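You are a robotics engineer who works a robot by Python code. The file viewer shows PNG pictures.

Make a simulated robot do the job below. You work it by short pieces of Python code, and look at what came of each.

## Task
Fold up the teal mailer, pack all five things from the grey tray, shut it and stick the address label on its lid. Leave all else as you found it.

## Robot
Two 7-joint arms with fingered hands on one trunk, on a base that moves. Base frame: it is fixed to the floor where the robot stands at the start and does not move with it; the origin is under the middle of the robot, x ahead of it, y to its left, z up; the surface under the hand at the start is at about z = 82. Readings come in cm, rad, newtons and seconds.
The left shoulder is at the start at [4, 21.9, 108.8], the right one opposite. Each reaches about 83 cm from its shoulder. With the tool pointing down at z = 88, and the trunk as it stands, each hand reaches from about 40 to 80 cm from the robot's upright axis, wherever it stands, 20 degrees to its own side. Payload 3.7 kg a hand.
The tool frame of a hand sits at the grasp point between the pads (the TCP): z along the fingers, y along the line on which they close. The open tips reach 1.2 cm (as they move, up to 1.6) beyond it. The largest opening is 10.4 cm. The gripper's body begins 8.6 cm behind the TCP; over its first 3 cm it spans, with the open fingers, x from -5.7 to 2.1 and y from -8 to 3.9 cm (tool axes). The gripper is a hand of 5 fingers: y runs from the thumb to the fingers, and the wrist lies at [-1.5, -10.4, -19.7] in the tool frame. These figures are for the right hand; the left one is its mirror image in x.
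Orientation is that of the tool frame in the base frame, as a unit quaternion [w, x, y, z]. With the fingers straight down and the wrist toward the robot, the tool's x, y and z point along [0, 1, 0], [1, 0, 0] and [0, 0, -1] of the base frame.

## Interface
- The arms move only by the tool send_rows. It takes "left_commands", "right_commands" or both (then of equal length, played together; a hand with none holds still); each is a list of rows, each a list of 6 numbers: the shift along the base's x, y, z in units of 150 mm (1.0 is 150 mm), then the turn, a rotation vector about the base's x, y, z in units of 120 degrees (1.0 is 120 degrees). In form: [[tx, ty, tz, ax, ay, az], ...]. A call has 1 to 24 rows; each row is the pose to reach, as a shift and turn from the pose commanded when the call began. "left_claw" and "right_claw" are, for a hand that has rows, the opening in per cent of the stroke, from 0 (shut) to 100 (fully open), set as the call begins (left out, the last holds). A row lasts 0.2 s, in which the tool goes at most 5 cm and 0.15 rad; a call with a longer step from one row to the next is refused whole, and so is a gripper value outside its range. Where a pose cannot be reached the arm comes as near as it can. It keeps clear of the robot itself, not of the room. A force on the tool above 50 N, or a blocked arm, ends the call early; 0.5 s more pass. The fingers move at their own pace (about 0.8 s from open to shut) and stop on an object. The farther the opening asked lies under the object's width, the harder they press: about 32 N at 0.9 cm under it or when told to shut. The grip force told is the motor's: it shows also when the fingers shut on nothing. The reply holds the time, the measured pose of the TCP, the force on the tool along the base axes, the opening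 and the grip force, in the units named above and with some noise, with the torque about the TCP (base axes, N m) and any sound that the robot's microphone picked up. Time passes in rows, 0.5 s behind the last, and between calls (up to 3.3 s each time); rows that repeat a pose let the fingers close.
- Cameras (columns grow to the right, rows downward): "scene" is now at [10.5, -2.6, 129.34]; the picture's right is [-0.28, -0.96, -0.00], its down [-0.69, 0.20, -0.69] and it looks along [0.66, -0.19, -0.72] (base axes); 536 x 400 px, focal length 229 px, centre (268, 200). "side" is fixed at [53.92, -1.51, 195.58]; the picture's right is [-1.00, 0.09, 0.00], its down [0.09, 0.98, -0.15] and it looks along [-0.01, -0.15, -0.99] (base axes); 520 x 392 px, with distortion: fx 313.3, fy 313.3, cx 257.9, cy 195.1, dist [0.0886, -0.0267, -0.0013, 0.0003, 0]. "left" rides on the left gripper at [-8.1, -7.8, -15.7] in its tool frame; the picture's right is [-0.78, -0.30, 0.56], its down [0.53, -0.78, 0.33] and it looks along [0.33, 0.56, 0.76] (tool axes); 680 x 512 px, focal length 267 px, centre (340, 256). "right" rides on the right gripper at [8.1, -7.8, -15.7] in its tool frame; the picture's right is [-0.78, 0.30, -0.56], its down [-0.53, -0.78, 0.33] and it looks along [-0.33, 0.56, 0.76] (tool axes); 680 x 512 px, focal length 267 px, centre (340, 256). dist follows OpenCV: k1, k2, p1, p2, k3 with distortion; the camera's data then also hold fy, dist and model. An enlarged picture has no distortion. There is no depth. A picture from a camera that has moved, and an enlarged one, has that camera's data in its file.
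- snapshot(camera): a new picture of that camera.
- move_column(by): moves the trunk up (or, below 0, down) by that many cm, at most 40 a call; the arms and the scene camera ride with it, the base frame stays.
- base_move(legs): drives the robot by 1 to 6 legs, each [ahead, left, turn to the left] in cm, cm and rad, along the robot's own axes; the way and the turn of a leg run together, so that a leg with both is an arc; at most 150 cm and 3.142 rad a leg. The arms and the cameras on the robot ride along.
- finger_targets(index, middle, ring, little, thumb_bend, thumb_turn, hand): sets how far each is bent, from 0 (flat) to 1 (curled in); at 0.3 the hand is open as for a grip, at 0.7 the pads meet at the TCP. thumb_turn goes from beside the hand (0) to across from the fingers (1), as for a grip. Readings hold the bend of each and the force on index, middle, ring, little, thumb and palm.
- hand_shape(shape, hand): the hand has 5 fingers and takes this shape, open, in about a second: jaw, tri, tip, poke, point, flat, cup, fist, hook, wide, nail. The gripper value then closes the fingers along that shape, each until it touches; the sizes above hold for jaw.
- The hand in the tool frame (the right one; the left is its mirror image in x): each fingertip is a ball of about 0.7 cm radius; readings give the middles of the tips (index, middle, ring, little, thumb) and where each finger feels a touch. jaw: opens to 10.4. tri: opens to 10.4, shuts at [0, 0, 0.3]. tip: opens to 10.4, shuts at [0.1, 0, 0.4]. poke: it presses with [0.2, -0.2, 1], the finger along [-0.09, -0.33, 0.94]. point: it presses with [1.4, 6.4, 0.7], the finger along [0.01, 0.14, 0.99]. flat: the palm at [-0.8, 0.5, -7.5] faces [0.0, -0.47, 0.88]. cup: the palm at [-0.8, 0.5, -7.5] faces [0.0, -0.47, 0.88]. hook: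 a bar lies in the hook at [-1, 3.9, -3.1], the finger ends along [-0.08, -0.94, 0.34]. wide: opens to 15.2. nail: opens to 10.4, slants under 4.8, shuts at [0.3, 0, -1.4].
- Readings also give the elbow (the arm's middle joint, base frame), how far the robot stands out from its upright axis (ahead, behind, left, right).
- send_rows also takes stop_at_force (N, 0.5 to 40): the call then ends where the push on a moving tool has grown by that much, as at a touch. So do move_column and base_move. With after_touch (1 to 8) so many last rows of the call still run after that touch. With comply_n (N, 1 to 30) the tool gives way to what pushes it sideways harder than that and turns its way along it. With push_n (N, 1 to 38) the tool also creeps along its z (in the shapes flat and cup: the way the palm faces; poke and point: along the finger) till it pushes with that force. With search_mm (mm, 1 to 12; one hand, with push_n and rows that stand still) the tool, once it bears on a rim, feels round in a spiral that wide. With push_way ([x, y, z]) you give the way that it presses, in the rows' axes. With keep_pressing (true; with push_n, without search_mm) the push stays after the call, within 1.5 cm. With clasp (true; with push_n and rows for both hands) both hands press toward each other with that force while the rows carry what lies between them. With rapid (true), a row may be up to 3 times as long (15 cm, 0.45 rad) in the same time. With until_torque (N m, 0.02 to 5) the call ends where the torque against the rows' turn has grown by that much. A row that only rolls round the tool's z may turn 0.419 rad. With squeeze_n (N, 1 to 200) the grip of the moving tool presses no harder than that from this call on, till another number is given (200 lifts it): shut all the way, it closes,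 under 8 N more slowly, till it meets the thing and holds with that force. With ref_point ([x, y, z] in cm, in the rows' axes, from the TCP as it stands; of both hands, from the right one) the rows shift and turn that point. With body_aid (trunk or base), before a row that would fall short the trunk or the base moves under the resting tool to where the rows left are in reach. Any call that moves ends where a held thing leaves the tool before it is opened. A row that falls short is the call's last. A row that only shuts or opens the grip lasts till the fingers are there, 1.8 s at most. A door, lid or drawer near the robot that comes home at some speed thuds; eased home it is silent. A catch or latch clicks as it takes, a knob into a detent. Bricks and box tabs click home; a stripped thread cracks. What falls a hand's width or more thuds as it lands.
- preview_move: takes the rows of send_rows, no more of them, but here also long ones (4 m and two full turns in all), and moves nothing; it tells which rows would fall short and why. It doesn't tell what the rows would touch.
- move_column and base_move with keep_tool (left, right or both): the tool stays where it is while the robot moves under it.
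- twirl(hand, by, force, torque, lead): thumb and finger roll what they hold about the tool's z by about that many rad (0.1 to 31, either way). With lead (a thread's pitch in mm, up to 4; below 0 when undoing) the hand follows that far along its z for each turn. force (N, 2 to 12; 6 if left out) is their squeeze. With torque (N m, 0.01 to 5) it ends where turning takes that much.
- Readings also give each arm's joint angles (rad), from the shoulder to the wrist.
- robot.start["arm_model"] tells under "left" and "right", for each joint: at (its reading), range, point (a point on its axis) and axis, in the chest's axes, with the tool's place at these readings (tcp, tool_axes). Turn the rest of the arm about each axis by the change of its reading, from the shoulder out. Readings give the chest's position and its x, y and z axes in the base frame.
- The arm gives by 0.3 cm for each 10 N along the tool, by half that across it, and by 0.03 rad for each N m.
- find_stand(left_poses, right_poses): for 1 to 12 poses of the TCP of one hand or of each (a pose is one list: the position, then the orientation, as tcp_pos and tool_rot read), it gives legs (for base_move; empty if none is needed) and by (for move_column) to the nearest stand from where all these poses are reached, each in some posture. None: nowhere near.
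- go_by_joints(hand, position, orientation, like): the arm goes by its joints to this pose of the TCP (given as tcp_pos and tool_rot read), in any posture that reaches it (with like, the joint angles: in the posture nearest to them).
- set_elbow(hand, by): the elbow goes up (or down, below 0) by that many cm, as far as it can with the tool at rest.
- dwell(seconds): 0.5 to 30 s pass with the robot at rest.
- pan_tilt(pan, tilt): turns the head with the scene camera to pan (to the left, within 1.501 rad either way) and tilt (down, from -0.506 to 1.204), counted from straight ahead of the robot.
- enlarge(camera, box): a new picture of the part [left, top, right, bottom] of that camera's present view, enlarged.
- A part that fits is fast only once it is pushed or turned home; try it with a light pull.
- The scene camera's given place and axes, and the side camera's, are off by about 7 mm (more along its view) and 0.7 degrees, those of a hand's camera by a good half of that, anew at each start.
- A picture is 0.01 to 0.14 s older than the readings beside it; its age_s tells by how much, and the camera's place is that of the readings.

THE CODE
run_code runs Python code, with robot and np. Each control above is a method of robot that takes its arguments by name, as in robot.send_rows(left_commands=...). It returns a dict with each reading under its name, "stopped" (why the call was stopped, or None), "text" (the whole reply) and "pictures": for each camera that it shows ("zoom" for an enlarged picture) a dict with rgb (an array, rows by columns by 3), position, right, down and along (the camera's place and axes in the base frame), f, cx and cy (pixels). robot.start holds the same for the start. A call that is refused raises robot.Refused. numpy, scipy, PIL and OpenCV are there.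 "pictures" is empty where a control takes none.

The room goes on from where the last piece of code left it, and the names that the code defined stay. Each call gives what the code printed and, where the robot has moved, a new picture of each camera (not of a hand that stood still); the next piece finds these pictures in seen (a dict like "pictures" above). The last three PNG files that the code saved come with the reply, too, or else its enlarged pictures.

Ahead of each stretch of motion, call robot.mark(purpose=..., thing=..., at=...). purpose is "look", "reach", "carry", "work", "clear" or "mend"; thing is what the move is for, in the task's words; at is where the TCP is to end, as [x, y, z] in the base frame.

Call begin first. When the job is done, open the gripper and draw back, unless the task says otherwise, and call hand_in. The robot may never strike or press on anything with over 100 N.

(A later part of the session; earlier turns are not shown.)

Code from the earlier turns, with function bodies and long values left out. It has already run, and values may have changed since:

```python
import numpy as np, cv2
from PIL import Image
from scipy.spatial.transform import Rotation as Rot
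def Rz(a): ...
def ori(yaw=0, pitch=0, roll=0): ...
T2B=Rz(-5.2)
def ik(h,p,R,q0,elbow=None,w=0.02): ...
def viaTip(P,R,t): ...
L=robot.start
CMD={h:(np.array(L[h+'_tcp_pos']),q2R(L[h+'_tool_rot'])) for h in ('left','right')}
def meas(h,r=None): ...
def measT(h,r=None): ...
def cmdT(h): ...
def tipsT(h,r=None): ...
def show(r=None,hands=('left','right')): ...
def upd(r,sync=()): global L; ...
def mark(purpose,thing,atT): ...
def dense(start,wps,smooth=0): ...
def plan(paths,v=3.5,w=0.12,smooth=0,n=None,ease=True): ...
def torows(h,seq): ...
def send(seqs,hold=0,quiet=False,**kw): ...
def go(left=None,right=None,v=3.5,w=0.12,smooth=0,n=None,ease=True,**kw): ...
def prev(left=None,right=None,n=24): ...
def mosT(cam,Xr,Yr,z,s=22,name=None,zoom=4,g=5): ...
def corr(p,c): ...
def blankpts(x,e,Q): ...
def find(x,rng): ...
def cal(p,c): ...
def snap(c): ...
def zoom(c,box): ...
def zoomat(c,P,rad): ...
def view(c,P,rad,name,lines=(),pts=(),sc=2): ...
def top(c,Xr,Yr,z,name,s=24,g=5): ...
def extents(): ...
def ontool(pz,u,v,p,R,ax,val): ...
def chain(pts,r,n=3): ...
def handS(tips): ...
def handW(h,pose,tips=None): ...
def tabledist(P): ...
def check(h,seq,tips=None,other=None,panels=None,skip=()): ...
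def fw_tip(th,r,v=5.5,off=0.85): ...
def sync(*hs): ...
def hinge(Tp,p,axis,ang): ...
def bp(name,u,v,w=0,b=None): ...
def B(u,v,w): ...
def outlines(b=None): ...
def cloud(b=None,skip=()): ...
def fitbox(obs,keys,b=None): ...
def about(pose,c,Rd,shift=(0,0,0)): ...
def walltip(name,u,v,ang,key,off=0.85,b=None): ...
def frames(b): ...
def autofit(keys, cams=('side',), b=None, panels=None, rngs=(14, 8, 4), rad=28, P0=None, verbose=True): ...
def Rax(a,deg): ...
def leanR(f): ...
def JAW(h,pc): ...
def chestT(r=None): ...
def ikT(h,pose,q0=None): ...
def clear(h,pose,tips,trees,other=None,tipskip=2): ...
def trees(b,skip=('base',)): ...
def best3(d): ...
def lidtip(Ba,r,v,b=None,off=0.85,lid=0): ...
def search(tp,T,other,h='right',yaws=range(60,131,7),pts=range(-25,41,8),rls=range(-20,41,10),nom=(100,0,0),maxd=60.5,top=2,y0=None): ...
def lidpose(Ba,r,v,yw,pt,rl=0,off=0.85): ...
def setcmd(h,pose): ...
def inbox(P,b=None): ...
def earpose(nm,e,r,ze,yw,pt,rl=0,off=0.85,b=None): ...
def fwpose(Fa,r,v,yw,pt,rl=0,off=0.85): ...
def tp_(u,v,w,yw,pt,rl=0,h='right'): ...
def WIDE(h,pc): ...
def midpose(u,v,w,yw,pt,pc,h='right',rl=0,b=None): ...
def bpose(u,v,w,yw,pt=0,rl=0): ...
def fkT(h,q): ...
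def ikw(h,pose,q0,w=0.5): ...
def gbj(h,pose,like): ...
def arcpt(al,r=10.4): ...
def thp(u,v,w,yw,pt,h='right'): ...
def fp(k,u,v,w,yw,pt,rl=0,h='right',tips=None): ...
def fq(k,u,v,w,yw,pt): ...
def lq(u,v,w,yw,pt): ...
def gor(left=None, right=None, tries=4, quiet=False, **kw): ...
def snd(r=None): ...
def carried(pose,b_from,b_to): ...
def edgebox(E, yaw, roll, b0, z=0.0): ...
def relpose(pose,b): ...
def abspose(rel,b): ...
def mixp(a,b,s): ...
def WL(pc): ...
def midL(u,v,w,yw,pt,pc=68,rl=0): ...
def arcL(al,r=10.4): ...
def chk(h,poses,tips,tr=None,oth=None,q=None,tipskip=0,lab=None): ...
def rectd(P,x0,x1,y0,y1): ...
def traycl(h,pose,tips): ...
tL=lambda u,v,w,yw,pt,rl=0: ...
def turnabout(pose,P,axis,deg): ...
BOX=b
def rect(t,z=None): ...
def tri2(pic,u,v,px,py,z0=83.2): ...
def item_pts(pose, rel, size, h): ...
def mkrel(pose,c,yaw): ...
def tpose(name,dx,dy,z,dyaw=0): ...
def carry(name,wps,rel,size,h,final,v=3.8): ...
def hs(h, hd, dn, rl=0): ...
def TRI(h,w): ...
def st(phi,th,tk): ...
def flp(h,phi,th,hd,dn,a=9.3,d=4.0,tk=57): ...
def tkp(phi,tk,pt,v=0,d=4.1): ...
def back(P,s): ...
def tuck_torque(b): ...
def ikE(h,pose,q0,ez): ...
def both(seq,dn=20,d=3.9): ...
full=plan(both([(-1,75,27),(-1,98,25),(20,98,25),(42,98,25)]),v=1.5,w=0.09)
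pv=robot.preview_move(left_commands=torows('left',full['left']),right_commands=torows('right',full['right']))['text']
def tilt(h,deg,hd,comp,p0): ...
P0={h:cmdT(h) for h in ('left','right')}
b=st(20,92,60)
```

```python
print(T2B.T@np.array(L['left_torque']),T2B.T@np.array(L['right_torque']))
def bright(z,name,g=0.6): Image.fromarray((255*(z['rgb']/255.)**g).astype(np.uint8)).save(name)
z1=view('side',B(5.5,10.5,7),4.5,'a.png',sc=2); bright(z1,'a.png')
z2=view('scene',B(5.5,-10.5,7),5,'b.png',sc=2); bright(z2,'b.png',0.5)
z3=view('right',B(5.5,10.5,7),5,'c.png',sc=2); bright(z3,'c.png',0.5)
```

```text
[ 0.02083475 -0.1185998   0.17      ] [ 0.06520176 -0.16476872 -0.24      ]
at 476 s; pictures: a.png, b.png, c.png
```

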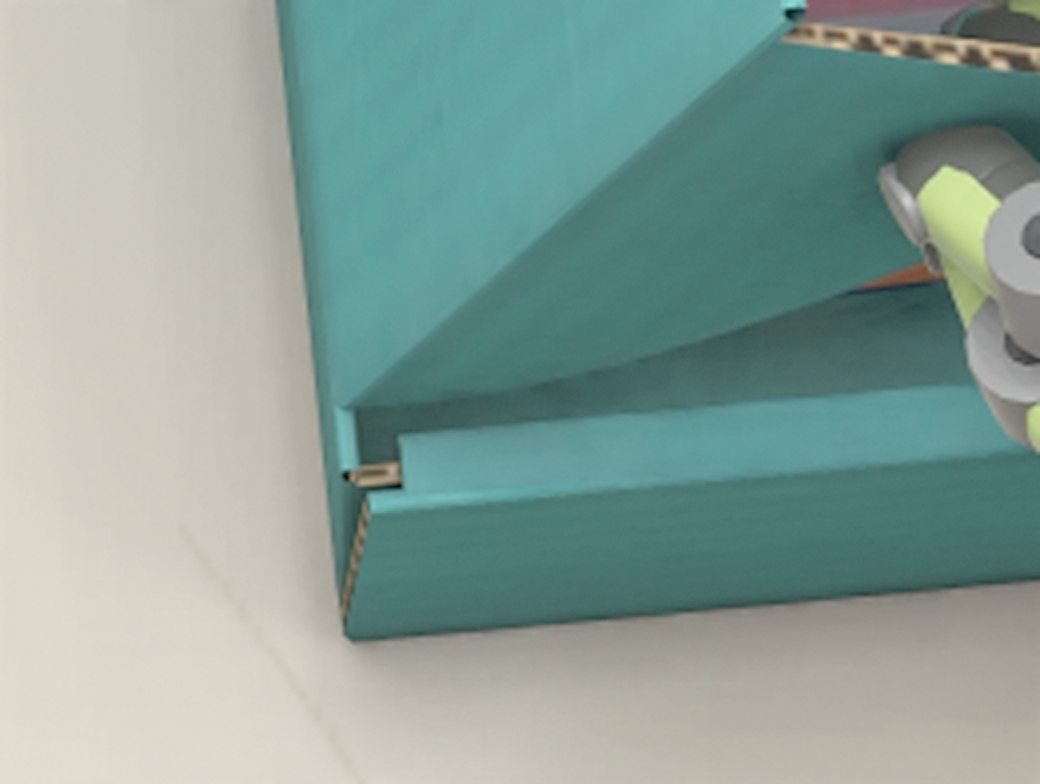

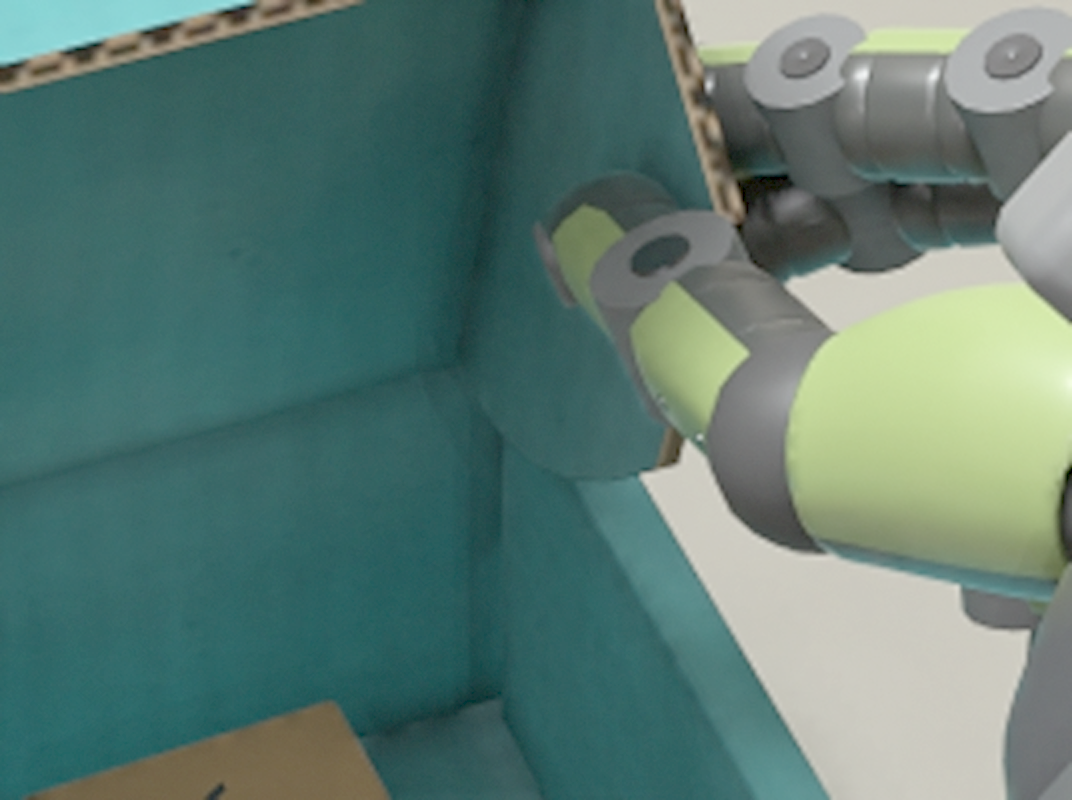

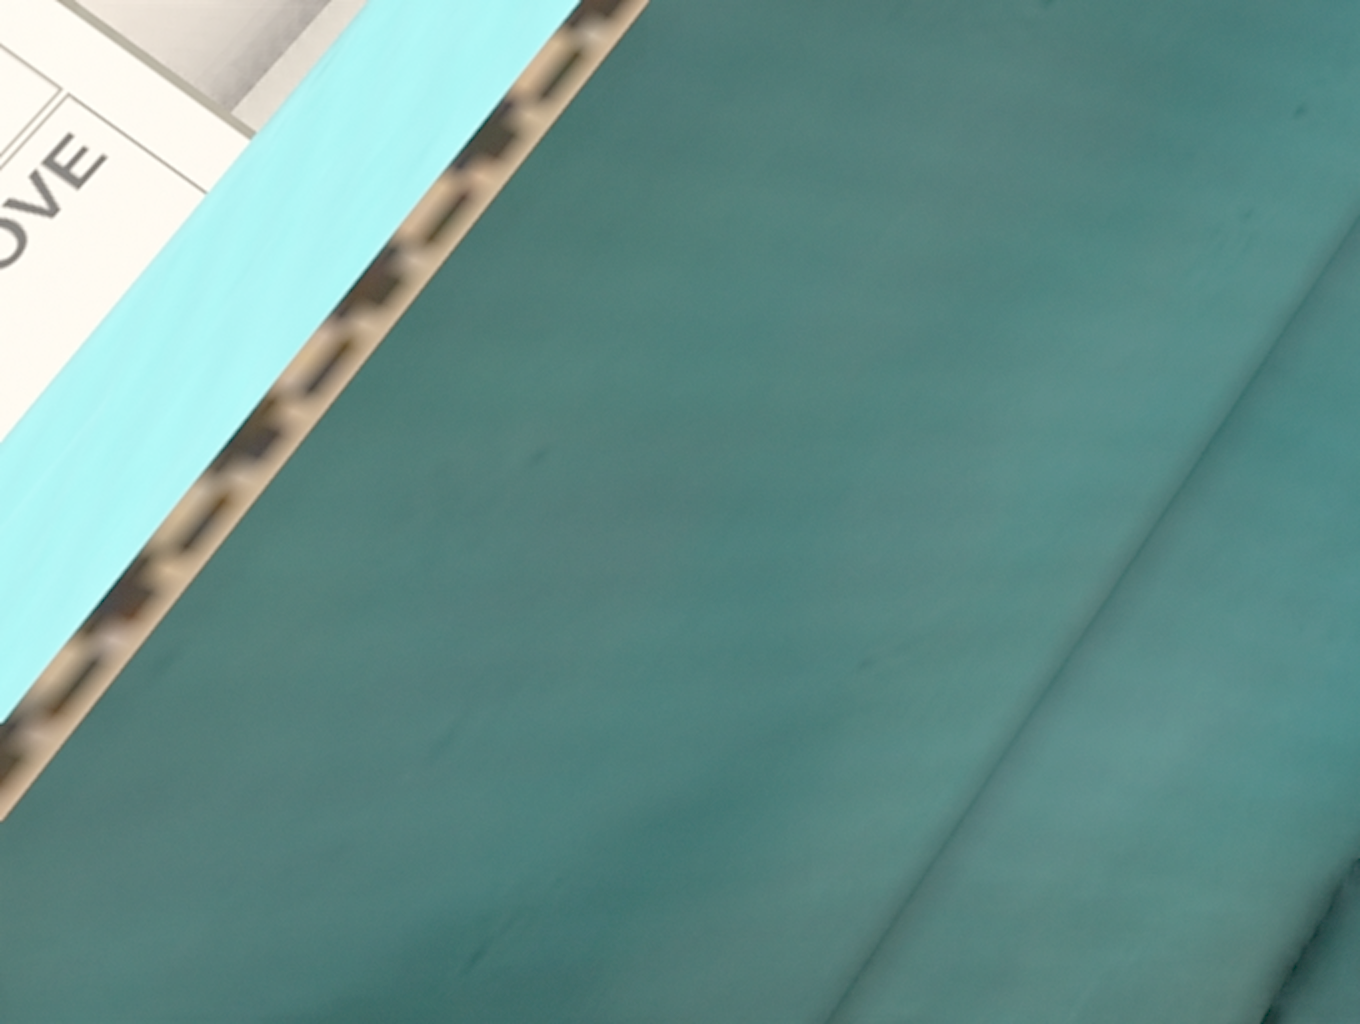

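```python
for deg in (40,45,50,54):
  for h in P0:
    P=tilt(h,deg+2,23,0.1,P0[h]); tr=trees(st(deg,92,60),('base','dL' if h=='left' else 'dR')); q,e,pts,mg=ikT(h,P)
    print(deg,h,P[0].round(1),best3(clear(h,P,None,tr,None,0)),'mg %.2f'%mg)
ss=plan({h:[tilt(h,a,hd,0.1,P0[h]) for a,hd in [(30,23),(40,23),(50,23)]] for h in P0},v=0.9)
print(robot.preview_move(left_commands=torows('left',ss['left']),right_commands=torows('right',ss['right']))['text'][:300])
```

```text
40 left [ 39.1 -28.   93.1] tuck 1.7, sL 1.9, tL 1.9 mg 0.32
40 right [ 41.3 -47.4  93.1] tuck 1.6, sR 1.9, tR 1.9 mg 0.40
45 left [ 38.7 -28.   92.3] tuck 1.0, sL 1.2, tL 1.3 mg 0.32
45 right [ 40.9 -47.5  92.3] tuck 1.0, sR 1.2, tR 1.2 mg 0.41
50 left [ 38.4 -28.1  91.4] tuck 0.4, sL 0.6, tL 0.7 mg 0.32
50 right [ 40.6 -47.5  91.4] tuck 0.4, sR 0.6, tR 0.7 mg 0.42
54 left [ 38.3 -28.1  90.8] tuck -0.1, tL 0.3, sL 0.3 mg 0.33
54 right [ 40.5 -47.5  90.8] tuck -0.1, sR 0.3, tR 0.3 mg 0.43
every row is in reach
left fingertips at the last pose, as now bent (base frame): [[36.7, -30.9, 92.4], [36.1, -30.8, 90.7], [29.2, -29.2, 91.6], [28.3, -28.8, 90.7], [35.8, -32.2, 91.6]]
right fingertips at the last pose, as now bent (base frame): [[37.0, -51.1, 92.6], [36.5, -51.3, 91.1], [29.6, -
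at 476 s; pictures: scene, side
```

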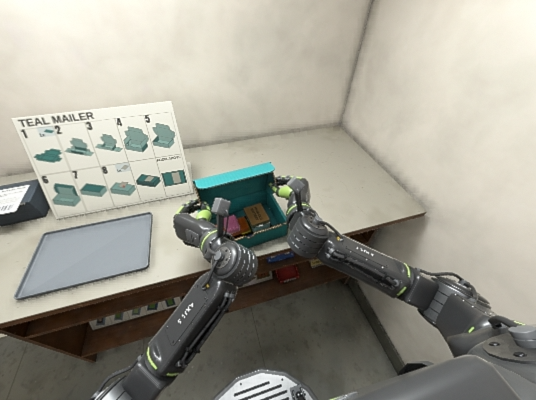

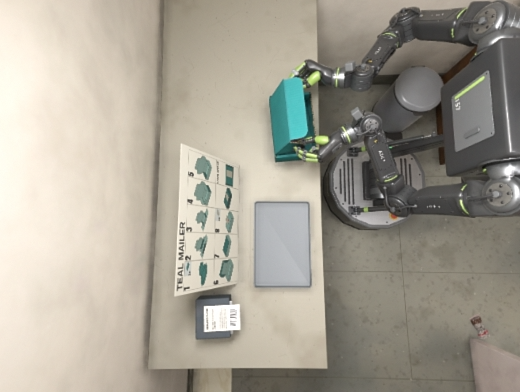

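```python
def outw(h,P,s): return (P[0]+Rz(BOX['yaw'])[:,1]*s*(1 if h=='left' else -1),P[1])
gor(**{h:[tilt(h,a,hd,0.1,P0[h]) for a,hd in [(30,23),(39,23),(46,23)]]+[outw(h,tilt(h,48.5,23,0.05,P0[h]),0.65 if h=='left' else 0.95)] for h in P0},v=0.9,w=0.09)
b=st(45,88,60)
zs=view('side',B(1,0,8),20,'a.png',lines=outlines(b),sc=2)
zc=view('scene',B(2,0,9),16,'c.png',lines=outlines(b),sc=2)
```

```text
t 477.9 stopped: None | chest [-11.  -29.5 118. ]
  left T [ 38.33 -27.15  92.36] dcmd [-0.18  0.26  0.32] drot 0.011 F [1.  0.2 5.2] w 0.22 ff [7.6, 5.3, 0.1, 0.1, 13.0, 0.1] elb [ 3. -8. 88.] q [ 0.28  0.03 -0.95  1.85 -1.01 -1.56  2.5 ]
  right T [ 40.71 -48.57  92.53] dcmd [-0.19 -0.12  0.49] drot 0.015 F [-2.1  2.9  4.8] w 0.01 ff [7.4, 5.6, 0.0, 0.1, 16.0, 0.1] elb [  0. -71.  94.] q [ 0.26  0.71 -0.77  2.12 -0.5  -1.17  2.62]
  > left_touch: [[-0.78, 0.23, 0.5], [0.76, 0.24, 0.84], -, -, [0.12, -0.44, 0.09]]
  > right_touch: [[0.98, -0.1, 0.55], [-0.34, 0.01, 0.92], -, -, [0.1, -0.68, 0.03]]
  > left joints allow a turn about the tool's z of: [6.283, -0.524]
  > right joints allow a turn about the tool's z of: [2.094, -3.491]
at 478 s; pictures: scene, right, left, side, a.png, c.png
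```

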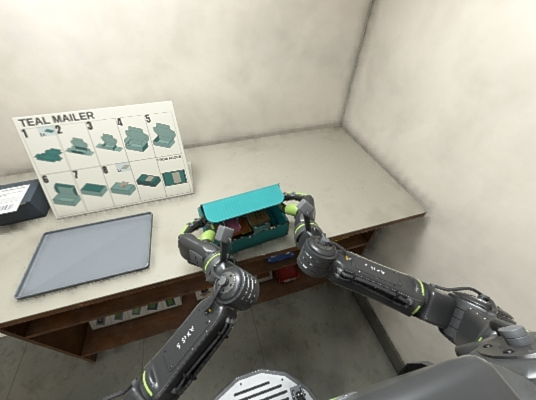

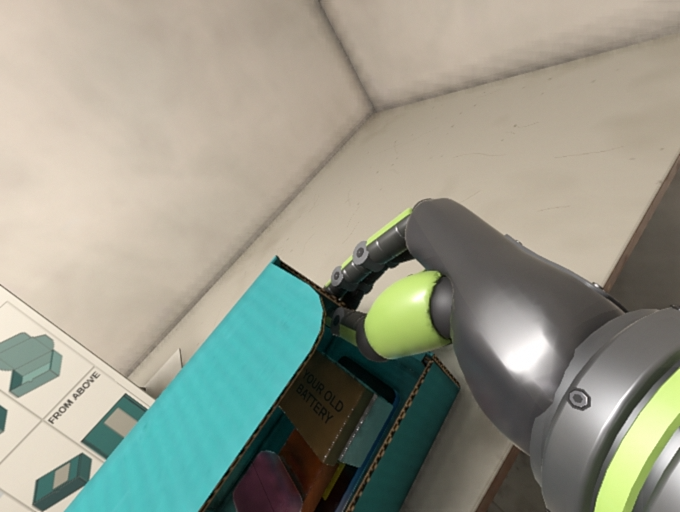

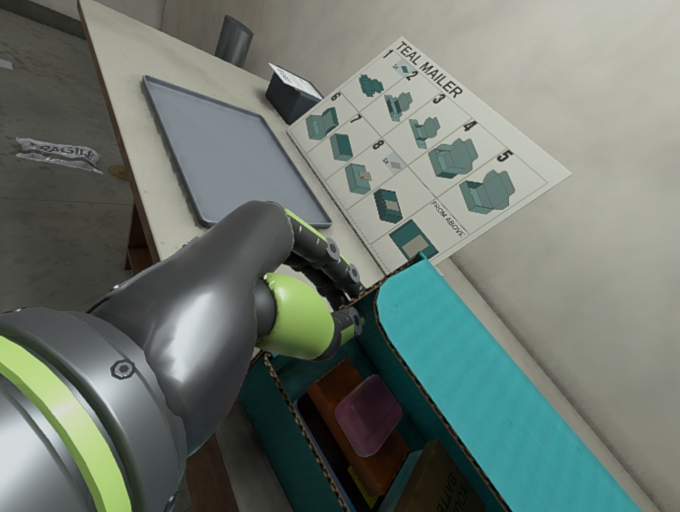

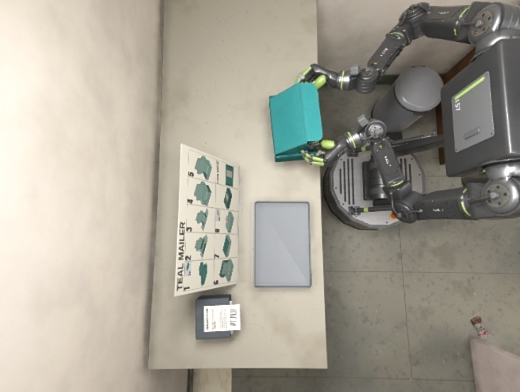

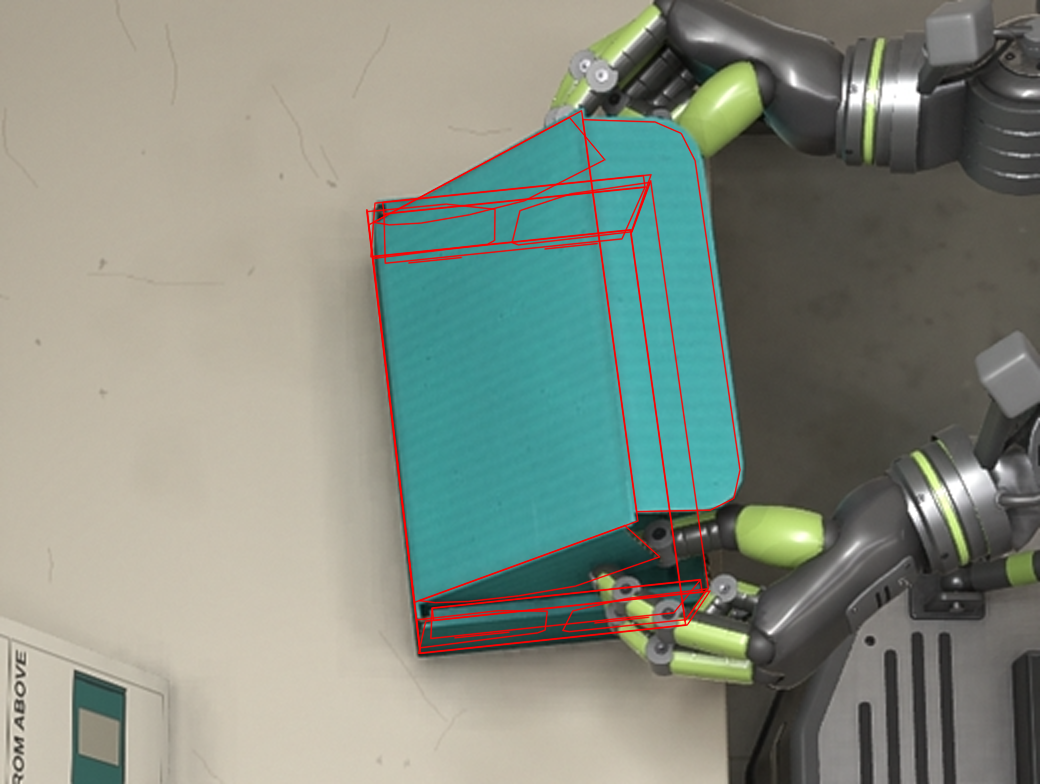

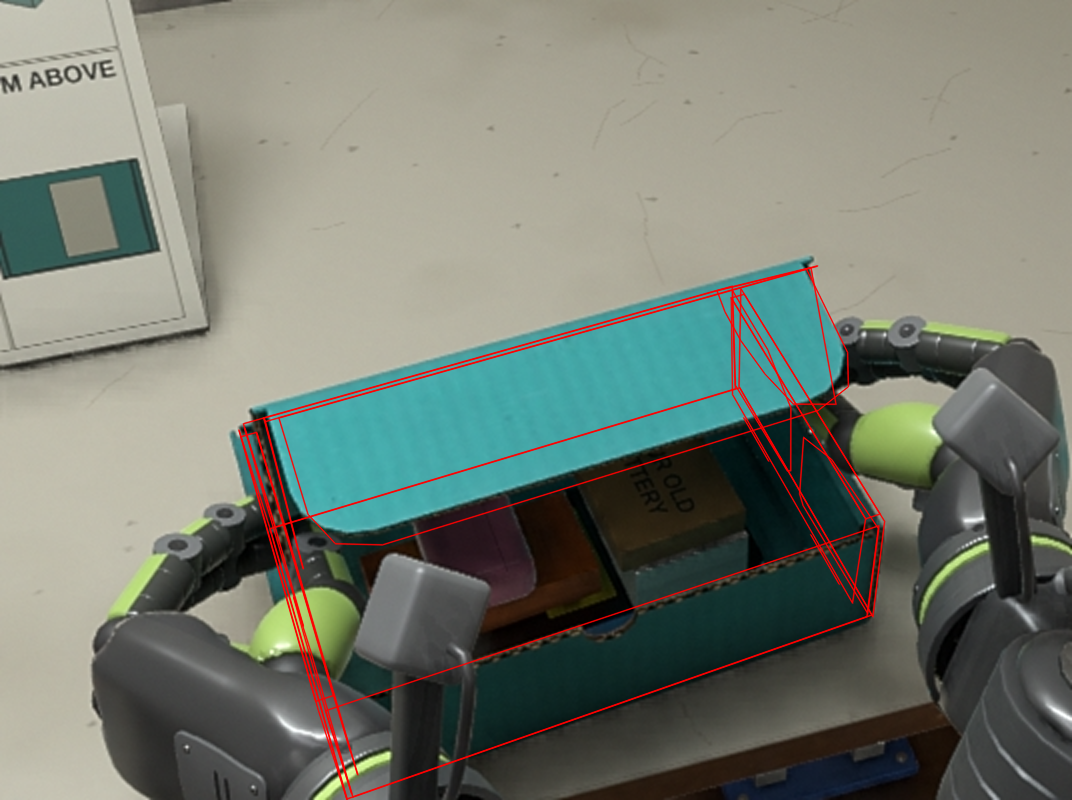

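```python
BOX['B']=87.0
def st2(phi,tk): return st(phi,88,tk)
def place(h,R,w,panel,u,v,b,ks=(0,1),off=0.9):
    # put the foremost of the fingertips ks on the outer face of the panel at (u,v)
    P=bp(panel,u,v,0,b); n=bp(panel,u,v,-1,b)-P; T_=TRI(h,w)[list(ks)]@R.T; k=int(np.argmin(T_@n))
    return (P+n*off-T_[k],R),k,(R.T@-n)
def clr(h,pose,w,tr,other=None):
    P,r,nm=handW(h,pose,TRI(h,w)); T_=pose[0]+TRI(h,w)[:2]@pose[1].T; keep=np.linalg.norm(P[:,None]-T_[None],axis=2).min(1)>2.2
    out={'table':(tabledist(P)-r).min()}
    for k,t in tr.items(): out[k]=(t.query(P[keep])[0]-r[keep]).min()
    out['Ftip']=(tr['F'].query(T_)[0]-0.8).min()+0.5
    if other is not None: out['other']=(np.linalg.norm(P[:,None]-other[0][None],axis=2)-r[:,None]-other[1][None]).min()
    return out
STG=[(44,60),(52,85),(60,103),(66,104),(90,90)]; TRS=[trees(st2(*s)) for s in STG]
res=[]; Rl=cmdT('left')[1]
for hd in range(20,101,15):
  for dn in range(35,86,10):
    for rl in range(-30,91,20):
        R=hs('left',hd,dn,rl); m=9; ys=[]
        for s,tr in zip(STG,TRS):
            P,k,dr=place('left',R,10,'lid',13.46+11.5,7,st2(*s)); m=min(m,min(clr('left',P,10,tr).values())); ys.append(round(float(dr[1]),1))
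        res.append((round(float(m),1),hd,dn,rl,round(float(np.degrees(Rot.from_matrix(R@Rl.T).magnitude()))),ys,k))
for r_ in sorted([r_ for r_ in res if r_[0]>=0.6],key=lambda r_:r_[4])[:14]: print('L',r_)
res=[]; Rr=cmdT('right')[1]
for hd in range(-10,41,10):
  for dn in range(15,66,10):
    for rl in range(-90,91,30):
        R=hs('right',hd,dn,rl); m=9; ys=[]
        for s,tr in zip(STG[:4],TRS):
            P,k,dr=place('right',R,10,'tuck',27.44+3.9,-1,st2(*s)); m=min(m,min(clr('right',P,10,tr).values())); ys.append(round(float(dr[1]),1))
        res.append((round(float(m),1),hd,dn,rl,round(float(np.degrees(Rot.from_matrix(R@Rr.T).magnitude()))),ys,k))
for r_ in sorted([r_ for r_ in res if r_[0]>=0.5],key=lambda r_:r_[4])[:14]: print('R',r_)
print(hs('right',0,45,-90).round(2),ori(BOX['yaw'],45).round(2))
```

```text
L (0.7, 50, 55, 10, 41, [-0.4, -0.3, -0.2, -0.2, 0.1], 1)
L (0.7, 35, 55, 30, 42, [0.1, 0.1, 0.2, 0.2, 0.3], 1)
L (0.8, 50, 55, 30, 42, [-0.1, -0.0, 0.0, 0.1, 0.3], 1)
L (0.7, 65, 45, 30, 43, [-0.2, -0.1, -0.0, 0.1, 0.4], 1)
L (0.6, 65, 45, 10, 45, [-0.5, -0.4, -0.3, -0.2, 0.1], 1)
L (0.6, 20, 55, 30, 47, [0.3, 0.3, 0.3, 0.3, 0.3], 1)
L (1.0, 65, 55, 30, 47, [-0.2, -0.2, -0.1, 0.0, 0.3], 1)
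L (1.2, 50, 65, 30, 49, [-0.1, -0.1, -0.0, 0.0, 0.2], 1)
L (1.1, 35, 65, 30, 50, [0.1, 0.1, 0.1, 0.1, 0.2], 1)
L (0.8, 65, 45, 50, 50, [0.1, 0.2, 0.3, 0.4, 0.5], 1)
L (1.0, 65, 55, 10, 50, [-0.5, -0.4, -0.3, -0.2, 0.1], 1)
L (0.9, 50, 55, 50, 52, [0.2, 0.3, 0.3, 0.4, 0.4], 1)
L (1.1, 65, 55, 50, 52, [0.1, 0.2, 0.2, 0.3, 0.4], 1)
L (0.8, 80, 35, 30, 52, [-0.3, -0.2, -0.0, 0.0, 0.4], 1)
R (0.5, 20, 35, 0, 15, [0.1, 0.3, 0.3, 0.3], 0)
R (0.5, 30, 35, 0, 17, [0.1, 0.4, 0.5, 0.5], 0)
R (0.6, 10, 35, 0, 20, [0.0, 0.1, 0.2, 0.2], 0)
R (0.8, 20, 45, 0, 25, [0.1, 0.3, 0.3, 0.3], 0)
R (0.8, 30, 45, 0, 26, [0.1, 0.4, 0.5, 0.5], 0)
R (0.6, 0, 35, 0, 27, [0.0, -0.0, 0.0, 0.0], 0)
R (0.9, 10, 45, 0, 28, [0.0, 0.1, 0.2, 0.2], 0)
R (0.6, 30, 25, 30, 28, [0.5, 0.5, 0.4, 0.3], 0)
R (1.4, 10, 15, -30, 29, [-0.4, -0.1, 0.1, 0.2], 1)
R (0.6, 40, 25, 30, 29, [0.5, 0.6, 0.5, 0.5], 0)
R (0.6, 10, 35, -30, 30, [-0.3, 0.0, 0.3, 0.4], 0)
R (1.3, 20, 15, -30, 30, [-0.4, -0.0, 0.3, 0.3], 1)
R (0.5, 40, 15, 30, 30, [0.6, 0.7, 0.6, 0.5], 0)
R (0.9, 40, 35, 30, 30, [0.5, 0.5, 0.4, 0.4], 0)
[[-0.11  0.7   0.7 ]
 [ 0.99  0.08  0.08]
 [ 0.    0.71 -0.71]] [[-0.11  0.7   0.7 ]
 [ 0.99  0.08  0.08]
 [ 0.    0.71 -0.71]]
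at 478 s; pictures: none, as the robot has not moved
```

```python
RL=hs('left',58,62,30); RR=hs('right',10,27,-40)
for wl_ in (10,7,4):
  for s,tr in zip(STG,TRS):
    P,k,dr=place('left',RL,wl_,'lid',13.46+11.5,7,st2(*s)); s2=s if s[0]<80 else (66,104); Q,k2,dr2=place('right',RR,10,'tuck',27.44+3.9,-1,st2(*s2))
    q,e,pts,mg=ikT('left',P); q2,e2,pts2,mg2=ikT('right',Q)
    c=clr('left',P,wl_,tr,handW('right',Q,TRI('right',10))); print(wl_,s,P[0].round(1),k,best3(c),'oth %.1f mg %.2f'%(c['other'],mg),'|',Q[0].round(1),k2,best3(clr('right',Q,10,trees(st2(*s2)))),'mg %.2f'%mg2,pts2[5].round(0))
```

```text
10 (44, 60) [ 39.4 -35.8  99.5] 1 lid 1.2, tuck 1.2, other 1.5 oth 1.5 mg 0.00 | [ 32.6 -34.9  96. ] 1 tuck 1.8, F 4.7, tL 5.6 mg 0.33 [ 10. -34.  98.]
10 (52, 85) [ 38.2 -35.9  98.4] 1 lid 1.5, tuck 1.5, dL 2.5 oth 3.0 mg 0.00 | [ 31.9 -35.   92.3] 1 tuck 2.6, F 3.6, lid 4.7 mg 0.41 [ 10. -34.  94.]
10 (60, 103) [ 37.2 -36.   97.1] 1 lid 1.8, tuck 1.8, dL 2.6 oth 4.5 mg 0.00 | [ 31.9 -36.2  88.3] 0 Ftip 2.1, table 2.6, tuck 2.8 mg 0.51 [ 10. -35.  90.]
10 (66, 104) [ 36.6 -36.1  96.1] 1 lid 2.0, tuck 2.1, dL 2.8 oth 4.9 mg 0.00 | [ 31.7 -36.3  86.8] 0 Ftip 0.6, table 1.7, F 2.3 mg 0.55 [  9. -36.  89.]
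10 (90, 90) [ 35.2 -36.3  91.5] 1 other 0.7, lid 2.5, tuck 2.9 oth 0.7 mg 0.00 | [ 31.7 -36.3  86.8] 0 Ftip 0.6, table 1.7, F 2.3 mg 0.55 [  9. -36.  89.]
7 (44, 60) [ 40.  -34.5  99.1] 1 other 0.6, tuck 0.8, lid 1.0 oth 0.6 mg 0.00 | [ 32.6 -34.9  96. ] 1 tuck 1.8, F 4.7, tL 5.6 mg 0.33 [ 10. -34.  98.]
7 (52, 85) [ 38.8 -34.6  98. ] 1 tuck 1.2, lid 1.2, other 1.8 oth 1.8 mg 0.00 | [ 31.9 -35.   92.3] 1 tuck 2.6, F 3.6, lid 4.7 mg 0.41 [ 10. -34.  94.]
7 (60, 103) [ 37.8 -34.7  96.7] 1 tuck 1.5, lid 1.5, dL 2.2 oth 3.9 mg 0.00 | [ 31.9 -36.2  88.3] 0 Ftip 2.1, table 2.6, tuck 2.8 mg 0.51 [ 10. -35.  90.]
7 (66, 104) [ 37.2 -34.8  95.7] 1 tuck 1.7, lid 1.7, dL 2.3 oth 4.3 mg 0.00 | [ 31.7 -36.3  86.8] 0 Ftip 0.6, table 1.7, F 2.3 mg 0.55 [  9. -36.  89.]
7 (90, 90) [ 35.9 -34.9  91.1] 1 other -0.5, lid 2.3, dL 2.6 oth -0.5 mg 0.00 | [ 31.7 -36.3  86.8] 0 Ftip 0.6, table 1.7, F 2.3 mg 0.55 [  9. -36.  89.]
4 (44, 60) [ 40.6 -33.1  98.8] 1 tuck -0.1, lid -0.1, dL 1.6 oth 1.9 mg 0.00 | [ 32.6 -34.9  96. ] 1 tuck 1.8, F 4.7, tL 5.6 mg 0.33 [ 10. -34.  98.]
4 (52, 85) [ 39.4 -33.3  97.6] 1 tuck 0.3, lid 0.3, dL 1.8 oth 2.7 mg 0.00 | [ 31.9 -35.   92.3] 1 tuck 2.6, F 3.6, lid 4.7 mg 0.41 [ 10. -34.  94.]
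4 (60, 103) [ 38.4 -33.4  96.4] 1 tuck 0.6, lid 0.6, dL 1.9 oth 4.7 mg 0.00 | [ 31.9 -36.2  88.3] 0 Ftip 2.1, table 2.6, tuck 2.8 mg 0.51 [ 10. -35.  90.]
4 (66, 104) [ 37.8 -33.5  95.4] 1 tuck 0.9, lid 0.9, dL 2.0 oth 4.8 mg 0.00 | [ 31.7 -36.3  86.8] 0 Ftip 0.6, table 1.7, F 2.3 mg 0.55 [  9. -36.  89.]
4 (90, 90) [ 36.5 -33.6  90.8] 1 other 1.4, lid 1.9, tuck 1.9 oth 1.4 mg 0.00 | [ 31.7 -36.3  86.8] 0 Ftip 0.6, table 1.7, F 2.3 mg 0.55 [  9. -36.  89.]
at 478 s; pictures: none, as the robot has not moved
```

```python
Qs=[place('right',RR,10,'tuck',27.44+3.9,-2,st2(*s))[0] for s in STG[:4]]; OT=[handW('right',Q,TRI('right',10)) for Q in Qs]+[None]
res=[]
for hd in range(20,111,15):
  for dn in range(25,86,12):
    for rl in range(-110,31,20):
        R=hs('left',hd,dn,rl); m=9; ys=[]
        for s,tr,o in zip(STG,TRS,OT):
            P,k,dr=place('left',R,10,'lid',13.46+11.5,7.5,st2(*s)); m=min(m,min(clr('left',P,10,tr,o).values())); ys.append(round(float(dr[1]),1))
            if m<0.7: break
        if m>=0.7:
            P,k,dr=place('left',R,10,'lid',13.46+11.5,7.5,st2(60,100)); q,e,pts,mg=ikT('left',P,np.array([0.8,0.3,-1,1.6,0.3,-1.1,1.2]))
            res.append((round(float(m),1),hd,dn,rl,round(float(np.degrees(Rot.from_matrix(R@Rl.T).magnitude()))),ys,k,round(float(mg),2),q.round(1).tolist()))
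for r_ in sorted([r_ for r_ in res if r_[7]>=0.3],key=lambda r_:r_[4])[:22]: print('L',r_)
```

```text
L (0.8, 80, 37, 30, 52, [-0.3, -0.2, -0.1, 0.0, 0.4], 1, 0.39, [0.9, 0.4, -1.0, 2.1, 0.5, -1.6, 2.3])
L (0.8, 80, 49, 10, 59, [-0.6, -0.5, -0.4, -0.3, 0.1], 1, 0.35, [1.0, 0.4, -1.2, 2.2, 0.4, -1.5, 2.1])
L (0.8, 65, 61, -10, 63, [-0.7, -0.7, -0.6, -0.5, -0.1], 1, 0.35, [1.3, 0.4, -1.6, 2.1, 0.4, -1.7, 2.3])
L (1.4, 80, 61, 10, 64, [-0.6, -0.5, -0.4, -0.3, 0.1], 1, 0.42, [1.4, 0.4, -1.5, 2.1, 0.7, -1.6, 2.3])
L (1.2, 95, 37, 30, 65, [-0.4, -0.2, -0.1, 0.0, 0.4], 1, 0.41, [0.9, 0.5, -0.9, 2.1, 0.7, -1.4, 2.0])
L (1.5, 95, 49, 30, 65, [-0.4, -0.3, -0.2, -0.1, 0.3], 1, 0.47, [1.2, 0.5, -1.3, 2.0, 0.8, -1.4, 2.2])
L (0.9, 95, 25, 30, 66, [-0.3, -0.2, -0.0, 0.1, 0.5], 1, 0.38, [0.6, 0.5, -0.7, 2.1, 0.7, -1.3, 1.9])
L (1.3, 95, 61, 30, 68, [-0.5, -0.4, -0.2, -0.1, 0.2], 1, 0.53, [1.5, 0.4, -1.6, 2.0, 1.0, -1.5, 2.3])
L (0.8, 95, 25, 10, 69, [-0.6, -0.5, -0.4, -0.3, 0.2], 1, 0.36, [0.4, 0.5, -0.6, 2.2, 0.6, -1.0, 1.5])
L (1.0, 95, 37, 10, 70, [-0.6, -0.5, -0.4, -0.3, 0.1], 1, 0.34, [0.6, 0.6, -0.8, 2.2, 0.6, -1.2, 1.7])
L (1.3, 80, 73, 10, 71, [-0.6, -0.5, -0.4, -0.3, 0.1], 1, 0.46, [1.7, 0.2, -1.8, 1.9, 1.0, -1.5, 2.3])
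L (1.4, 65, 73, -10, 72, [-0.7, -0.6, -0.5, -0.4, -0.1], 1, 0.42, [1.6, 0.2, -1.8, 2.0, 0.8, -1.6, 2.3])
L (1.1, 95, 49, 10, 72, [-0.6, -0.5, -0.4, -0.3, 0.1], 1, 0.36, [0.9, 0.5, -1.1, 2.2, 0.6, -1.3, 1.8])
L (0.8, 95, 73, 30, 72, [-0.5, -0.4, -0.3, -0.2, 0.1], 1, 0.5, [1.7, 0.2, -1.8, 1.8, 1.1, -1.5, 2.3])
L (1.2, 50, 73, -30, 74, [-0.8, -0.7, -0.6, -0.5, -0.1], 1, 0.39, [1.6, 0.2, -1.8, 2.0, 0.7, -1.6, 2.3])
L (0.9, 80, 61, -10, 75, [-0.8, -0.7, -0.6, -0.5, -0.1], 1, 0.33, [1.1, 0.5, -1.4, 2.2, 0.4, -1.4, 1.9])
L (1.3, 95, 61, 10, 76, [-0.7, -0.5, -0.4, -0.3, 0.1], 1, 0.41, [1.2, 0.5, -1.3, 2.1, 0.7, -1.4, 1.9])
L (0.9, 35, 73, -50, 78, [-0.9, -0.8, -0.7, -0.6, -0.2], 1, 0.36, [1.6, 0.2, -1.9, 2.1, 0.6, -1.6, 2.2])
L (1.3, 110, 37, 30, 78, [-0.4, -0.2, -0.1, -0.0, 0.4], 1, 0.49, [0.9, 0.6, -0.9, 2.0, 1.0, -1.2, 1.7])
L (1.5, 110, 49, 30, 78, [-0.5, -0.3, -0.2, -0.1, 0.3], 1, 0.5, [1.1, 0.5, -1.1, 2.0, 0.9, -1.4, 1.8])
L (0.9, 20, 85, -50, 79, [-0.7, -0.6, -0.5, -0.4, -0.1], 1, 0.41, [1.8, 0.0, -1.9, 1.8, 1.1, -1.6, 2.3])
L (1.0, 80, 85, 10, 79, [-0.7, -0.6, -0.5, -0.4, 0.0], 1, 0.46, [1.8, 0.1, -1.9, 1.8, 1.2, -1.5, 2.3])
at 478 s; pictures: none, as the robot has not moved
```

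```python
RL=hs('left',92,52,18); BOX['yaw']=6.5
pl,Rl=measT('left'); print(inbox(pl).round(1))
ul,vl,wl_=inbox(pl); b=st2(44,60); tr=trees(b); oR=handW('right',measT('right'))
def mixR(f): return mixp((pl,Rl),(pl,RL),f)[1]
cP=place('left',RL,10,'lid',13.46+11.5,7.5,b)[0]; nl=bp('lid',20,0,-1,b)-bp('lid',20,0,0,b)
W1=[(B(ul-1.2,vl,wl_+0.1),Rl),(B(ul-5.0,vl+0.2,wl_+0.5),Rl),(B(ul-6.0,vl+6.5,wl_+2.5),mixR(0.2))]
s1=plan({'left':W1},v=1.8,smooth=1)['left']
W2=[(B(-6,17,19),mixR(0.65)),(cP[0]+nl*1.5+[0,3.5,3.0],RL),(cP[0]+nl*0.9,RL)]
keep=CMD['left']; setcmd('left',s1[-1]); s2=plan({'left':W2},v=3,w=0.12,smooth=2)['left']; CMD['left']=keep
q=None
for i,a in enumerate(s1+s2):
    q,e,pts,mg=ikT('left',a,q); print(inbox(a[0]).round(1),best3(clear('left',a,TRI('left',3 if i<len(s1) else 10),tr,oR,0)),'mg %.2f'%mg,pts[3].round(0))
print(len(s1),len(s2),robot.preview_move(left_commands=torows('left',s1+s2))['text'][:400])
```

```text
[-2.2 10.7 10.1]
[-2.9 10.6 10. ] dL 1.2, sL 1.9, tL 1.9 mg 0.33 [ -1. -11.  87.]
[-4.5 10.8 10.3] dL 1.4, tL 2.5, sL 2.5 mg 0.33 [ -3. -11.  87.]
[-6.2 10.9 10.4] dL 1.7, tL 2.7, sL 2.7 mg 0.33 [ -4. -11.  87.]
[-7.3 11.8 10.8] dL 2.9, tuck 3.4, tL 3.6 mg 0.35 [ -6. -11.  86.]
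[-7.6 13.4 11.3] dL 3.5, tuck 3.6, sL 4.1 mg 0.39 [-7. -9. 86.]
[-7.8 14.9 11.8] tuck 4.3, dL 4.4, sL 4.9 mg 0.31 [-7. -8. 86.]
[-8.1 16.5 12.3] tuck 5.4, dL 5.7, sL 6.0 mg 0.22 [-8. -7. 86.]
[-8.2 17.2 12.6] tuck 6.0, dL 6.4, sL 6.6 mg 0.19 [-8. -6. 86.]
[-7.9 17.2 13.3] tuck 4.8, dL 6.8, sL 7.1 mg 0.15 [-7. -6. 86.]
[-7.5 17.1 14.6] tuck 4.6, dL 7.4, sL 8.3 mg 0.10 [-5. -6. 86.]
[-7.  17.1 16. ] tuck 4.8, dL 8.1, lid 8.6 mg 0.07 [-2. -6. 87.]
[-6.5 17.1 17.3] tuck 5.4, lid 8.7, dL 8.8 mg 0.07 [ 2. -5. 88.]
[-6.1 16.8 18.6] tuck 6.1, lid 8.6, dL 8.7 mg 0.09 [10.  7. 96.]
[-5.5 15.2 19.4] tuck 5.8, lid 7.0, dL 7.1 mg 0.15 [ 15.  12. 107.]
[-4.8 13.1 20. ] lid 5.4, dL 5.5, tuck 5.6 mg 0.25 [ 17.  12. 110.]
[-4.2 11.  20.6] lid 4.3, dL 4.3, tuck 4.5 mg 0.35 [ 19.  11. 113.]
[-3.9  8.8 20.5] lid 3.4, dL 3.4, tuck 3.6 mg 0.45 [ 20.   9. 115.]
[-4.3  6.7 18.6] lid 1.8, dL 2.3, tuck 2.4 mg 0.47 [ 21.   7. 113.]
[-4.5  5.9 17.7] lid 1.1, tuck 1.7, dL 2.2 mg 0.49 [ 21.   6. 111.]
8 11 every row is in reach
left fingertips at the last pose, as now bent (base frame): [[34.3, -36.0, 100.0], [33.8, -34.7, 99.0], [32.3, -29.5, 103.7], [32.0, -28.3, 103.4], [32.7, -35.5, 99.8]]
at 478 s; pictures: scene, side
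```

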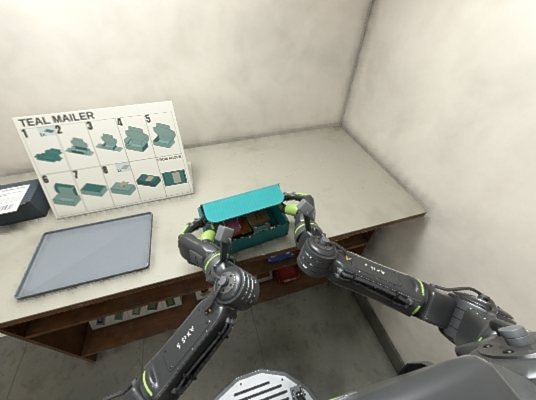

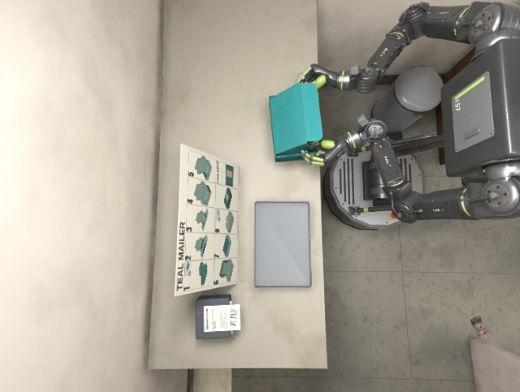

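```python
W1=[(B(ul-1.2,vl,wl_+0.1),Rl),(B(ul-4.8,vl+0.2,wl_+0.5),Rl),(B(ul-4.8,vl+7,wl_+2.5),mixR(0.2))]
mark('clear','mailer left dust flap',W1[-1][0])
s1=[(B(ul,vl-0.1,wl_-0.1),Rl)]+plan({'left':W1},v=1.8,smooth=1)['left']
r=send({'left':s1},left_claw=28)
zs=view('side',B(1,0,8),20,'a.png',lines=outlines(b),sc=2)
```

```text
t 480.6 stopped: None | chest [-11.1 -29.3 118.1]
  left T [ 32.78 -20.62  94.74] dcmd [ 0.02  0.11 -0.03] drot 0.007 F [-0.2 -0.1 -0.2] w 2.98 ff [0.1, 0.0, 0.0, 0.1, 0.0, 0.0] elb [-1.  1. 88.] q [ 0.16  0.33 -0.88  2.31 -0.75 -1.56  2.23]
  right T [ 40.74 -48.75  92.49] dcmd [-0.16 -0.3   0.45] drot 0.017 F [-1.7 -0.3  4.4] w 0.01 ff [7.2, 6.6, 0.0, 0.0, 14.1, 0.0] elb [  0. -71.  94.] q [ 0.26  0.72 -0.77  2.12 -0.5  -1.17  2.62]
  > right_touch: [[1.03, -0.1, 0.61], [-0.29, -0.13, 0.88], -, -, [0.09, -0.73, -0.01]]
  > left joints allow a turn about the tool's z of: [3.665, -0.873]
at 481 s; pictures: scene, left, side, a.png
```

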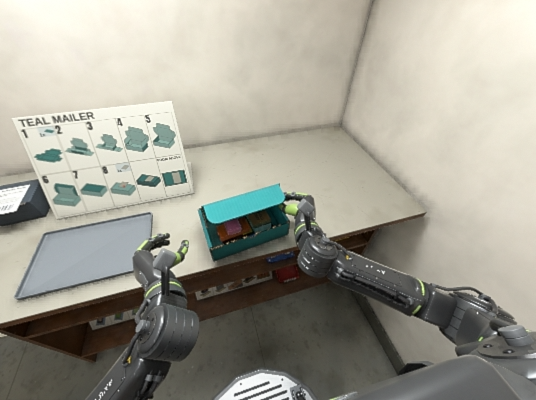

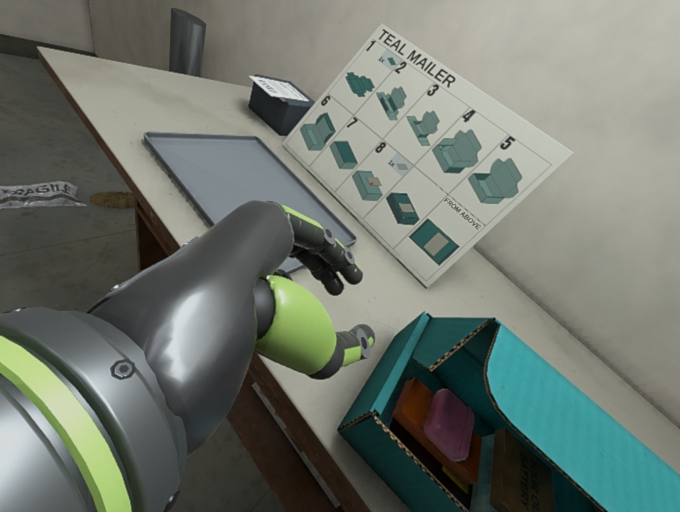

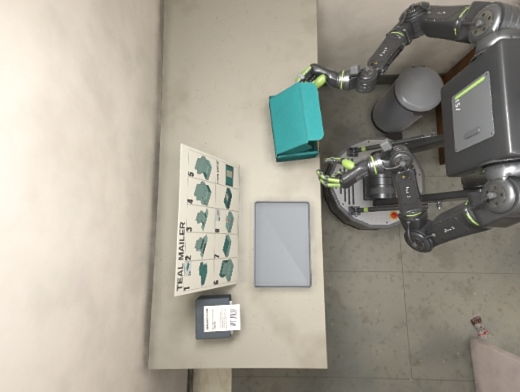

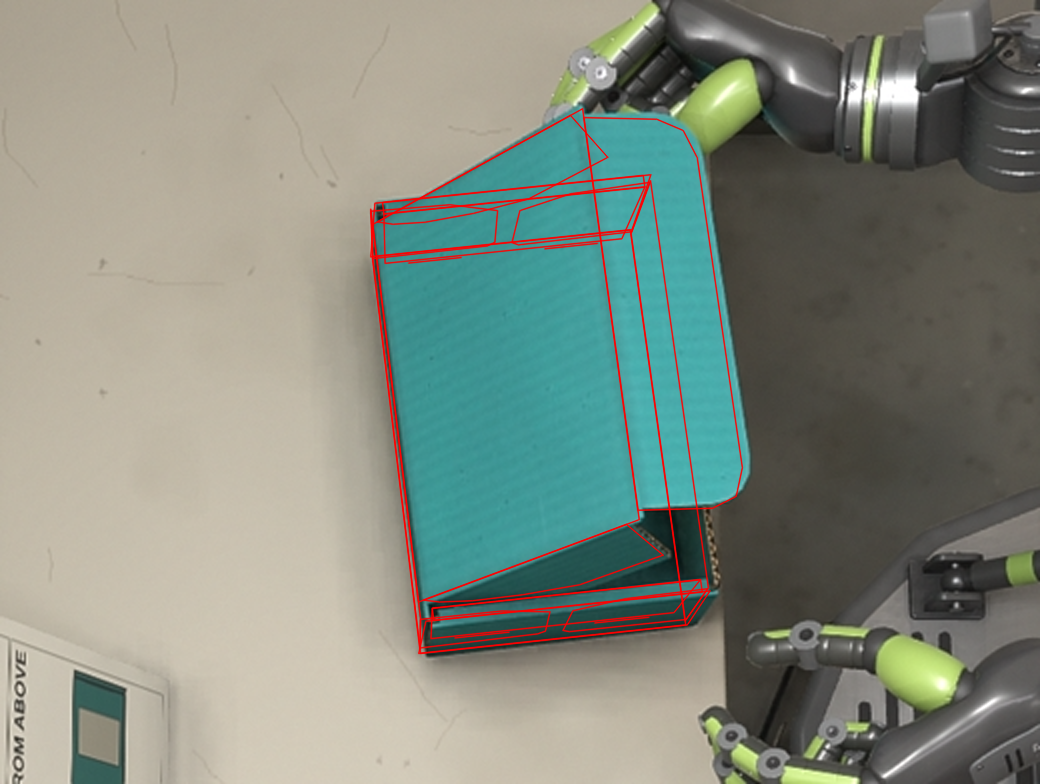

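```python
zl=view('left',B(0,6,8),14,'b.png',lines=outlines(b),sc=2)
obs=[(zs,717,590,'sL',-7.2,17.72),(zs,697,626,'base',-7.16,11.28),(zs,427,656,'base',7.16,11.28),(zs,376,203,'sR',7.2,-17.72),(zs,642,517,'lid',27.44,10.2),(zs,582,108,'lid',27.44,-10.2),(zs,427,599,'lid',13.46,10.2)]
b=fitbox(obs,['X','Y','yaw','lid'],b); BOX.update(X=b['X'],Y=b['Y'],yaw=b['yaw']); PH=b['B']+b['lid']-90; print(PH)
b=st2(PH,58); tr=trees(b); RL=hs('left',92,52,18); oR=handW('right',measT('right'))
cP=place('left',RL,10,'lid',13.46+11.5,7.5,b)[0]; nl=bp('lid',20,0,-1,b)-bp('lid',20,0,0,b)
W2=[(B(-3,17.5,18),mixR(0.65)),(cP[0]+nl*1.5+[0,3.5,3.0],RL),(cP[0]+nl*0.7,RL)]
s2=plan({'left':W2},v=3,w=0.12,smooth=2)['left']; q=None; ok=True
for a in s2:
    q,e,pts,mg=ikT('left',a,q); c=clear('left',a,TRI('left',10),tr,oR,0); print(inbox(a[0]).round(1),best3(c),'mg %.2f'%mg,pts[3].round(0)); ok&=min(c.values())>0.4
pv=robot.preview_move(left_commands=torows('left',s2))['text']; print(pv[:200])
if ok and pv.startswith('every row'):
    mark('reach','mailer lid',cP[0]); send({'left':s2},left_claw=97); print(L['left_fingertips'])
    zs=view('side',B(1,0,8),20,'a.png',lines=outlines(b),sc=2)
```

```text
{'X': 41.39, 'Y': -37.53, 'yaw': 7.1, 'lid': 45.52} res [0.03 0.25 0.11 0.19 0.06 0.07 0.21]
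42.51916118535215
[-6.1 17.7 13.2] tuck 4.5, dL 5.4, sL 6.3 mg 0.18 [-6. -6. 86.]
[-5.3 17.7 14.3] tuck 4.1, dL 5.8, lid 7.4 mg 0.14 [-4. -5. 87.]
[-4.6 17.6 15.5] tuck 4.0, dL 6.2, lid 6.9 mg 0.13 [-1. -5. 87.]
[-3.8 17.6 16.6] tuck 4.2, dL 6.6, lid 6.6 mg 0.14 [ 3. -3. 88.]
[-3.2 17.3 17.8] tuck 4.6, lid 6.6, dL 6.9 mg 0.17 [10.  7. 96.]
[-3.1 15.5 18.7] tuck 4.2, lid 6.4, dL 7.0 mg 0.22 [ 15.  12. 105.]
[-3.2 13.3 19.7] tuck 4.3, dL 5.9, lid 5.9 mg 0.29 [ 17.  12. 110.]
[-3.3 11.  20.6] dL 4.5, lid 4.5, tuck 4.8 mg 0.38 [ 19.  11. 113.]
[-3.6  8.7 20.5] dL 3.3, lid 3.3, tuck 3.5 mg 0.45 [ 20.   9. 115.]
[-4.1  6.7 18.6] lid 1.6, dL 2.2, tuck 2.3 mg 0.47 [ 21.   7. 113.]
[-4.4  5.9 17.8] lid 0.9, tuck 1.5, dL 2.1 mg 0.48 [ 21.   6. 112.]
every row is in reach
left fingertips at the last pose, as now bent (base frame): [[35.5, -35.7, 99.8], [35.0, -34.3, 98.7], [31.8, -30.1, 103.0], [31.4, -28.9, 102.8], [31.1, -36.0, 100.1]]
t 484.0 stopped: None | chest [-11.  -29.4 117.9]
  left T [ 36.27 -32.1   99.93] dcmd [-0.04  0.17 -0.05] drot 0.007 F [-0.3  0.3  0.1] w 9.84 ff [0.0, 0.1, 0.1, 0.2, 0.1, 0.0] elb [16. -1. 98.] q [ 0.81  0.24 -0.75  2.05  0.48 -1.74  1.63]
  right T [ 40.79 -48.82  92.53] dcmd [-0.1  -0.38  0.49] drot 0.015 F [-2.2 -0.3  3.9] w 0.01 ff [7.7, 6.6, 0.1, 0.0, 14.6, 0.0] elb [  0. -71.  94.] q [ 0.26  0.72 -0.77  2.12 -0.49 -1.17  2.62]
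  > right_touch: [[1.14, -0.1, 0.53], [-0.3, -0.15, 0.94], -, -, [0.17, -0.64, 0.0]]
  > left joints allow a turn about the tool's z of: [4.363, -1.396]
[[-0.88, 5.66, 0.27], [0.93, 5.67, 0.41], [2.47, -0.71, -5.61], [3.66, -0.79, -6.18], [0.0, -5.88, 0.2]]
at 484 s; pictures: scene, left, side, b.png, a.png
```

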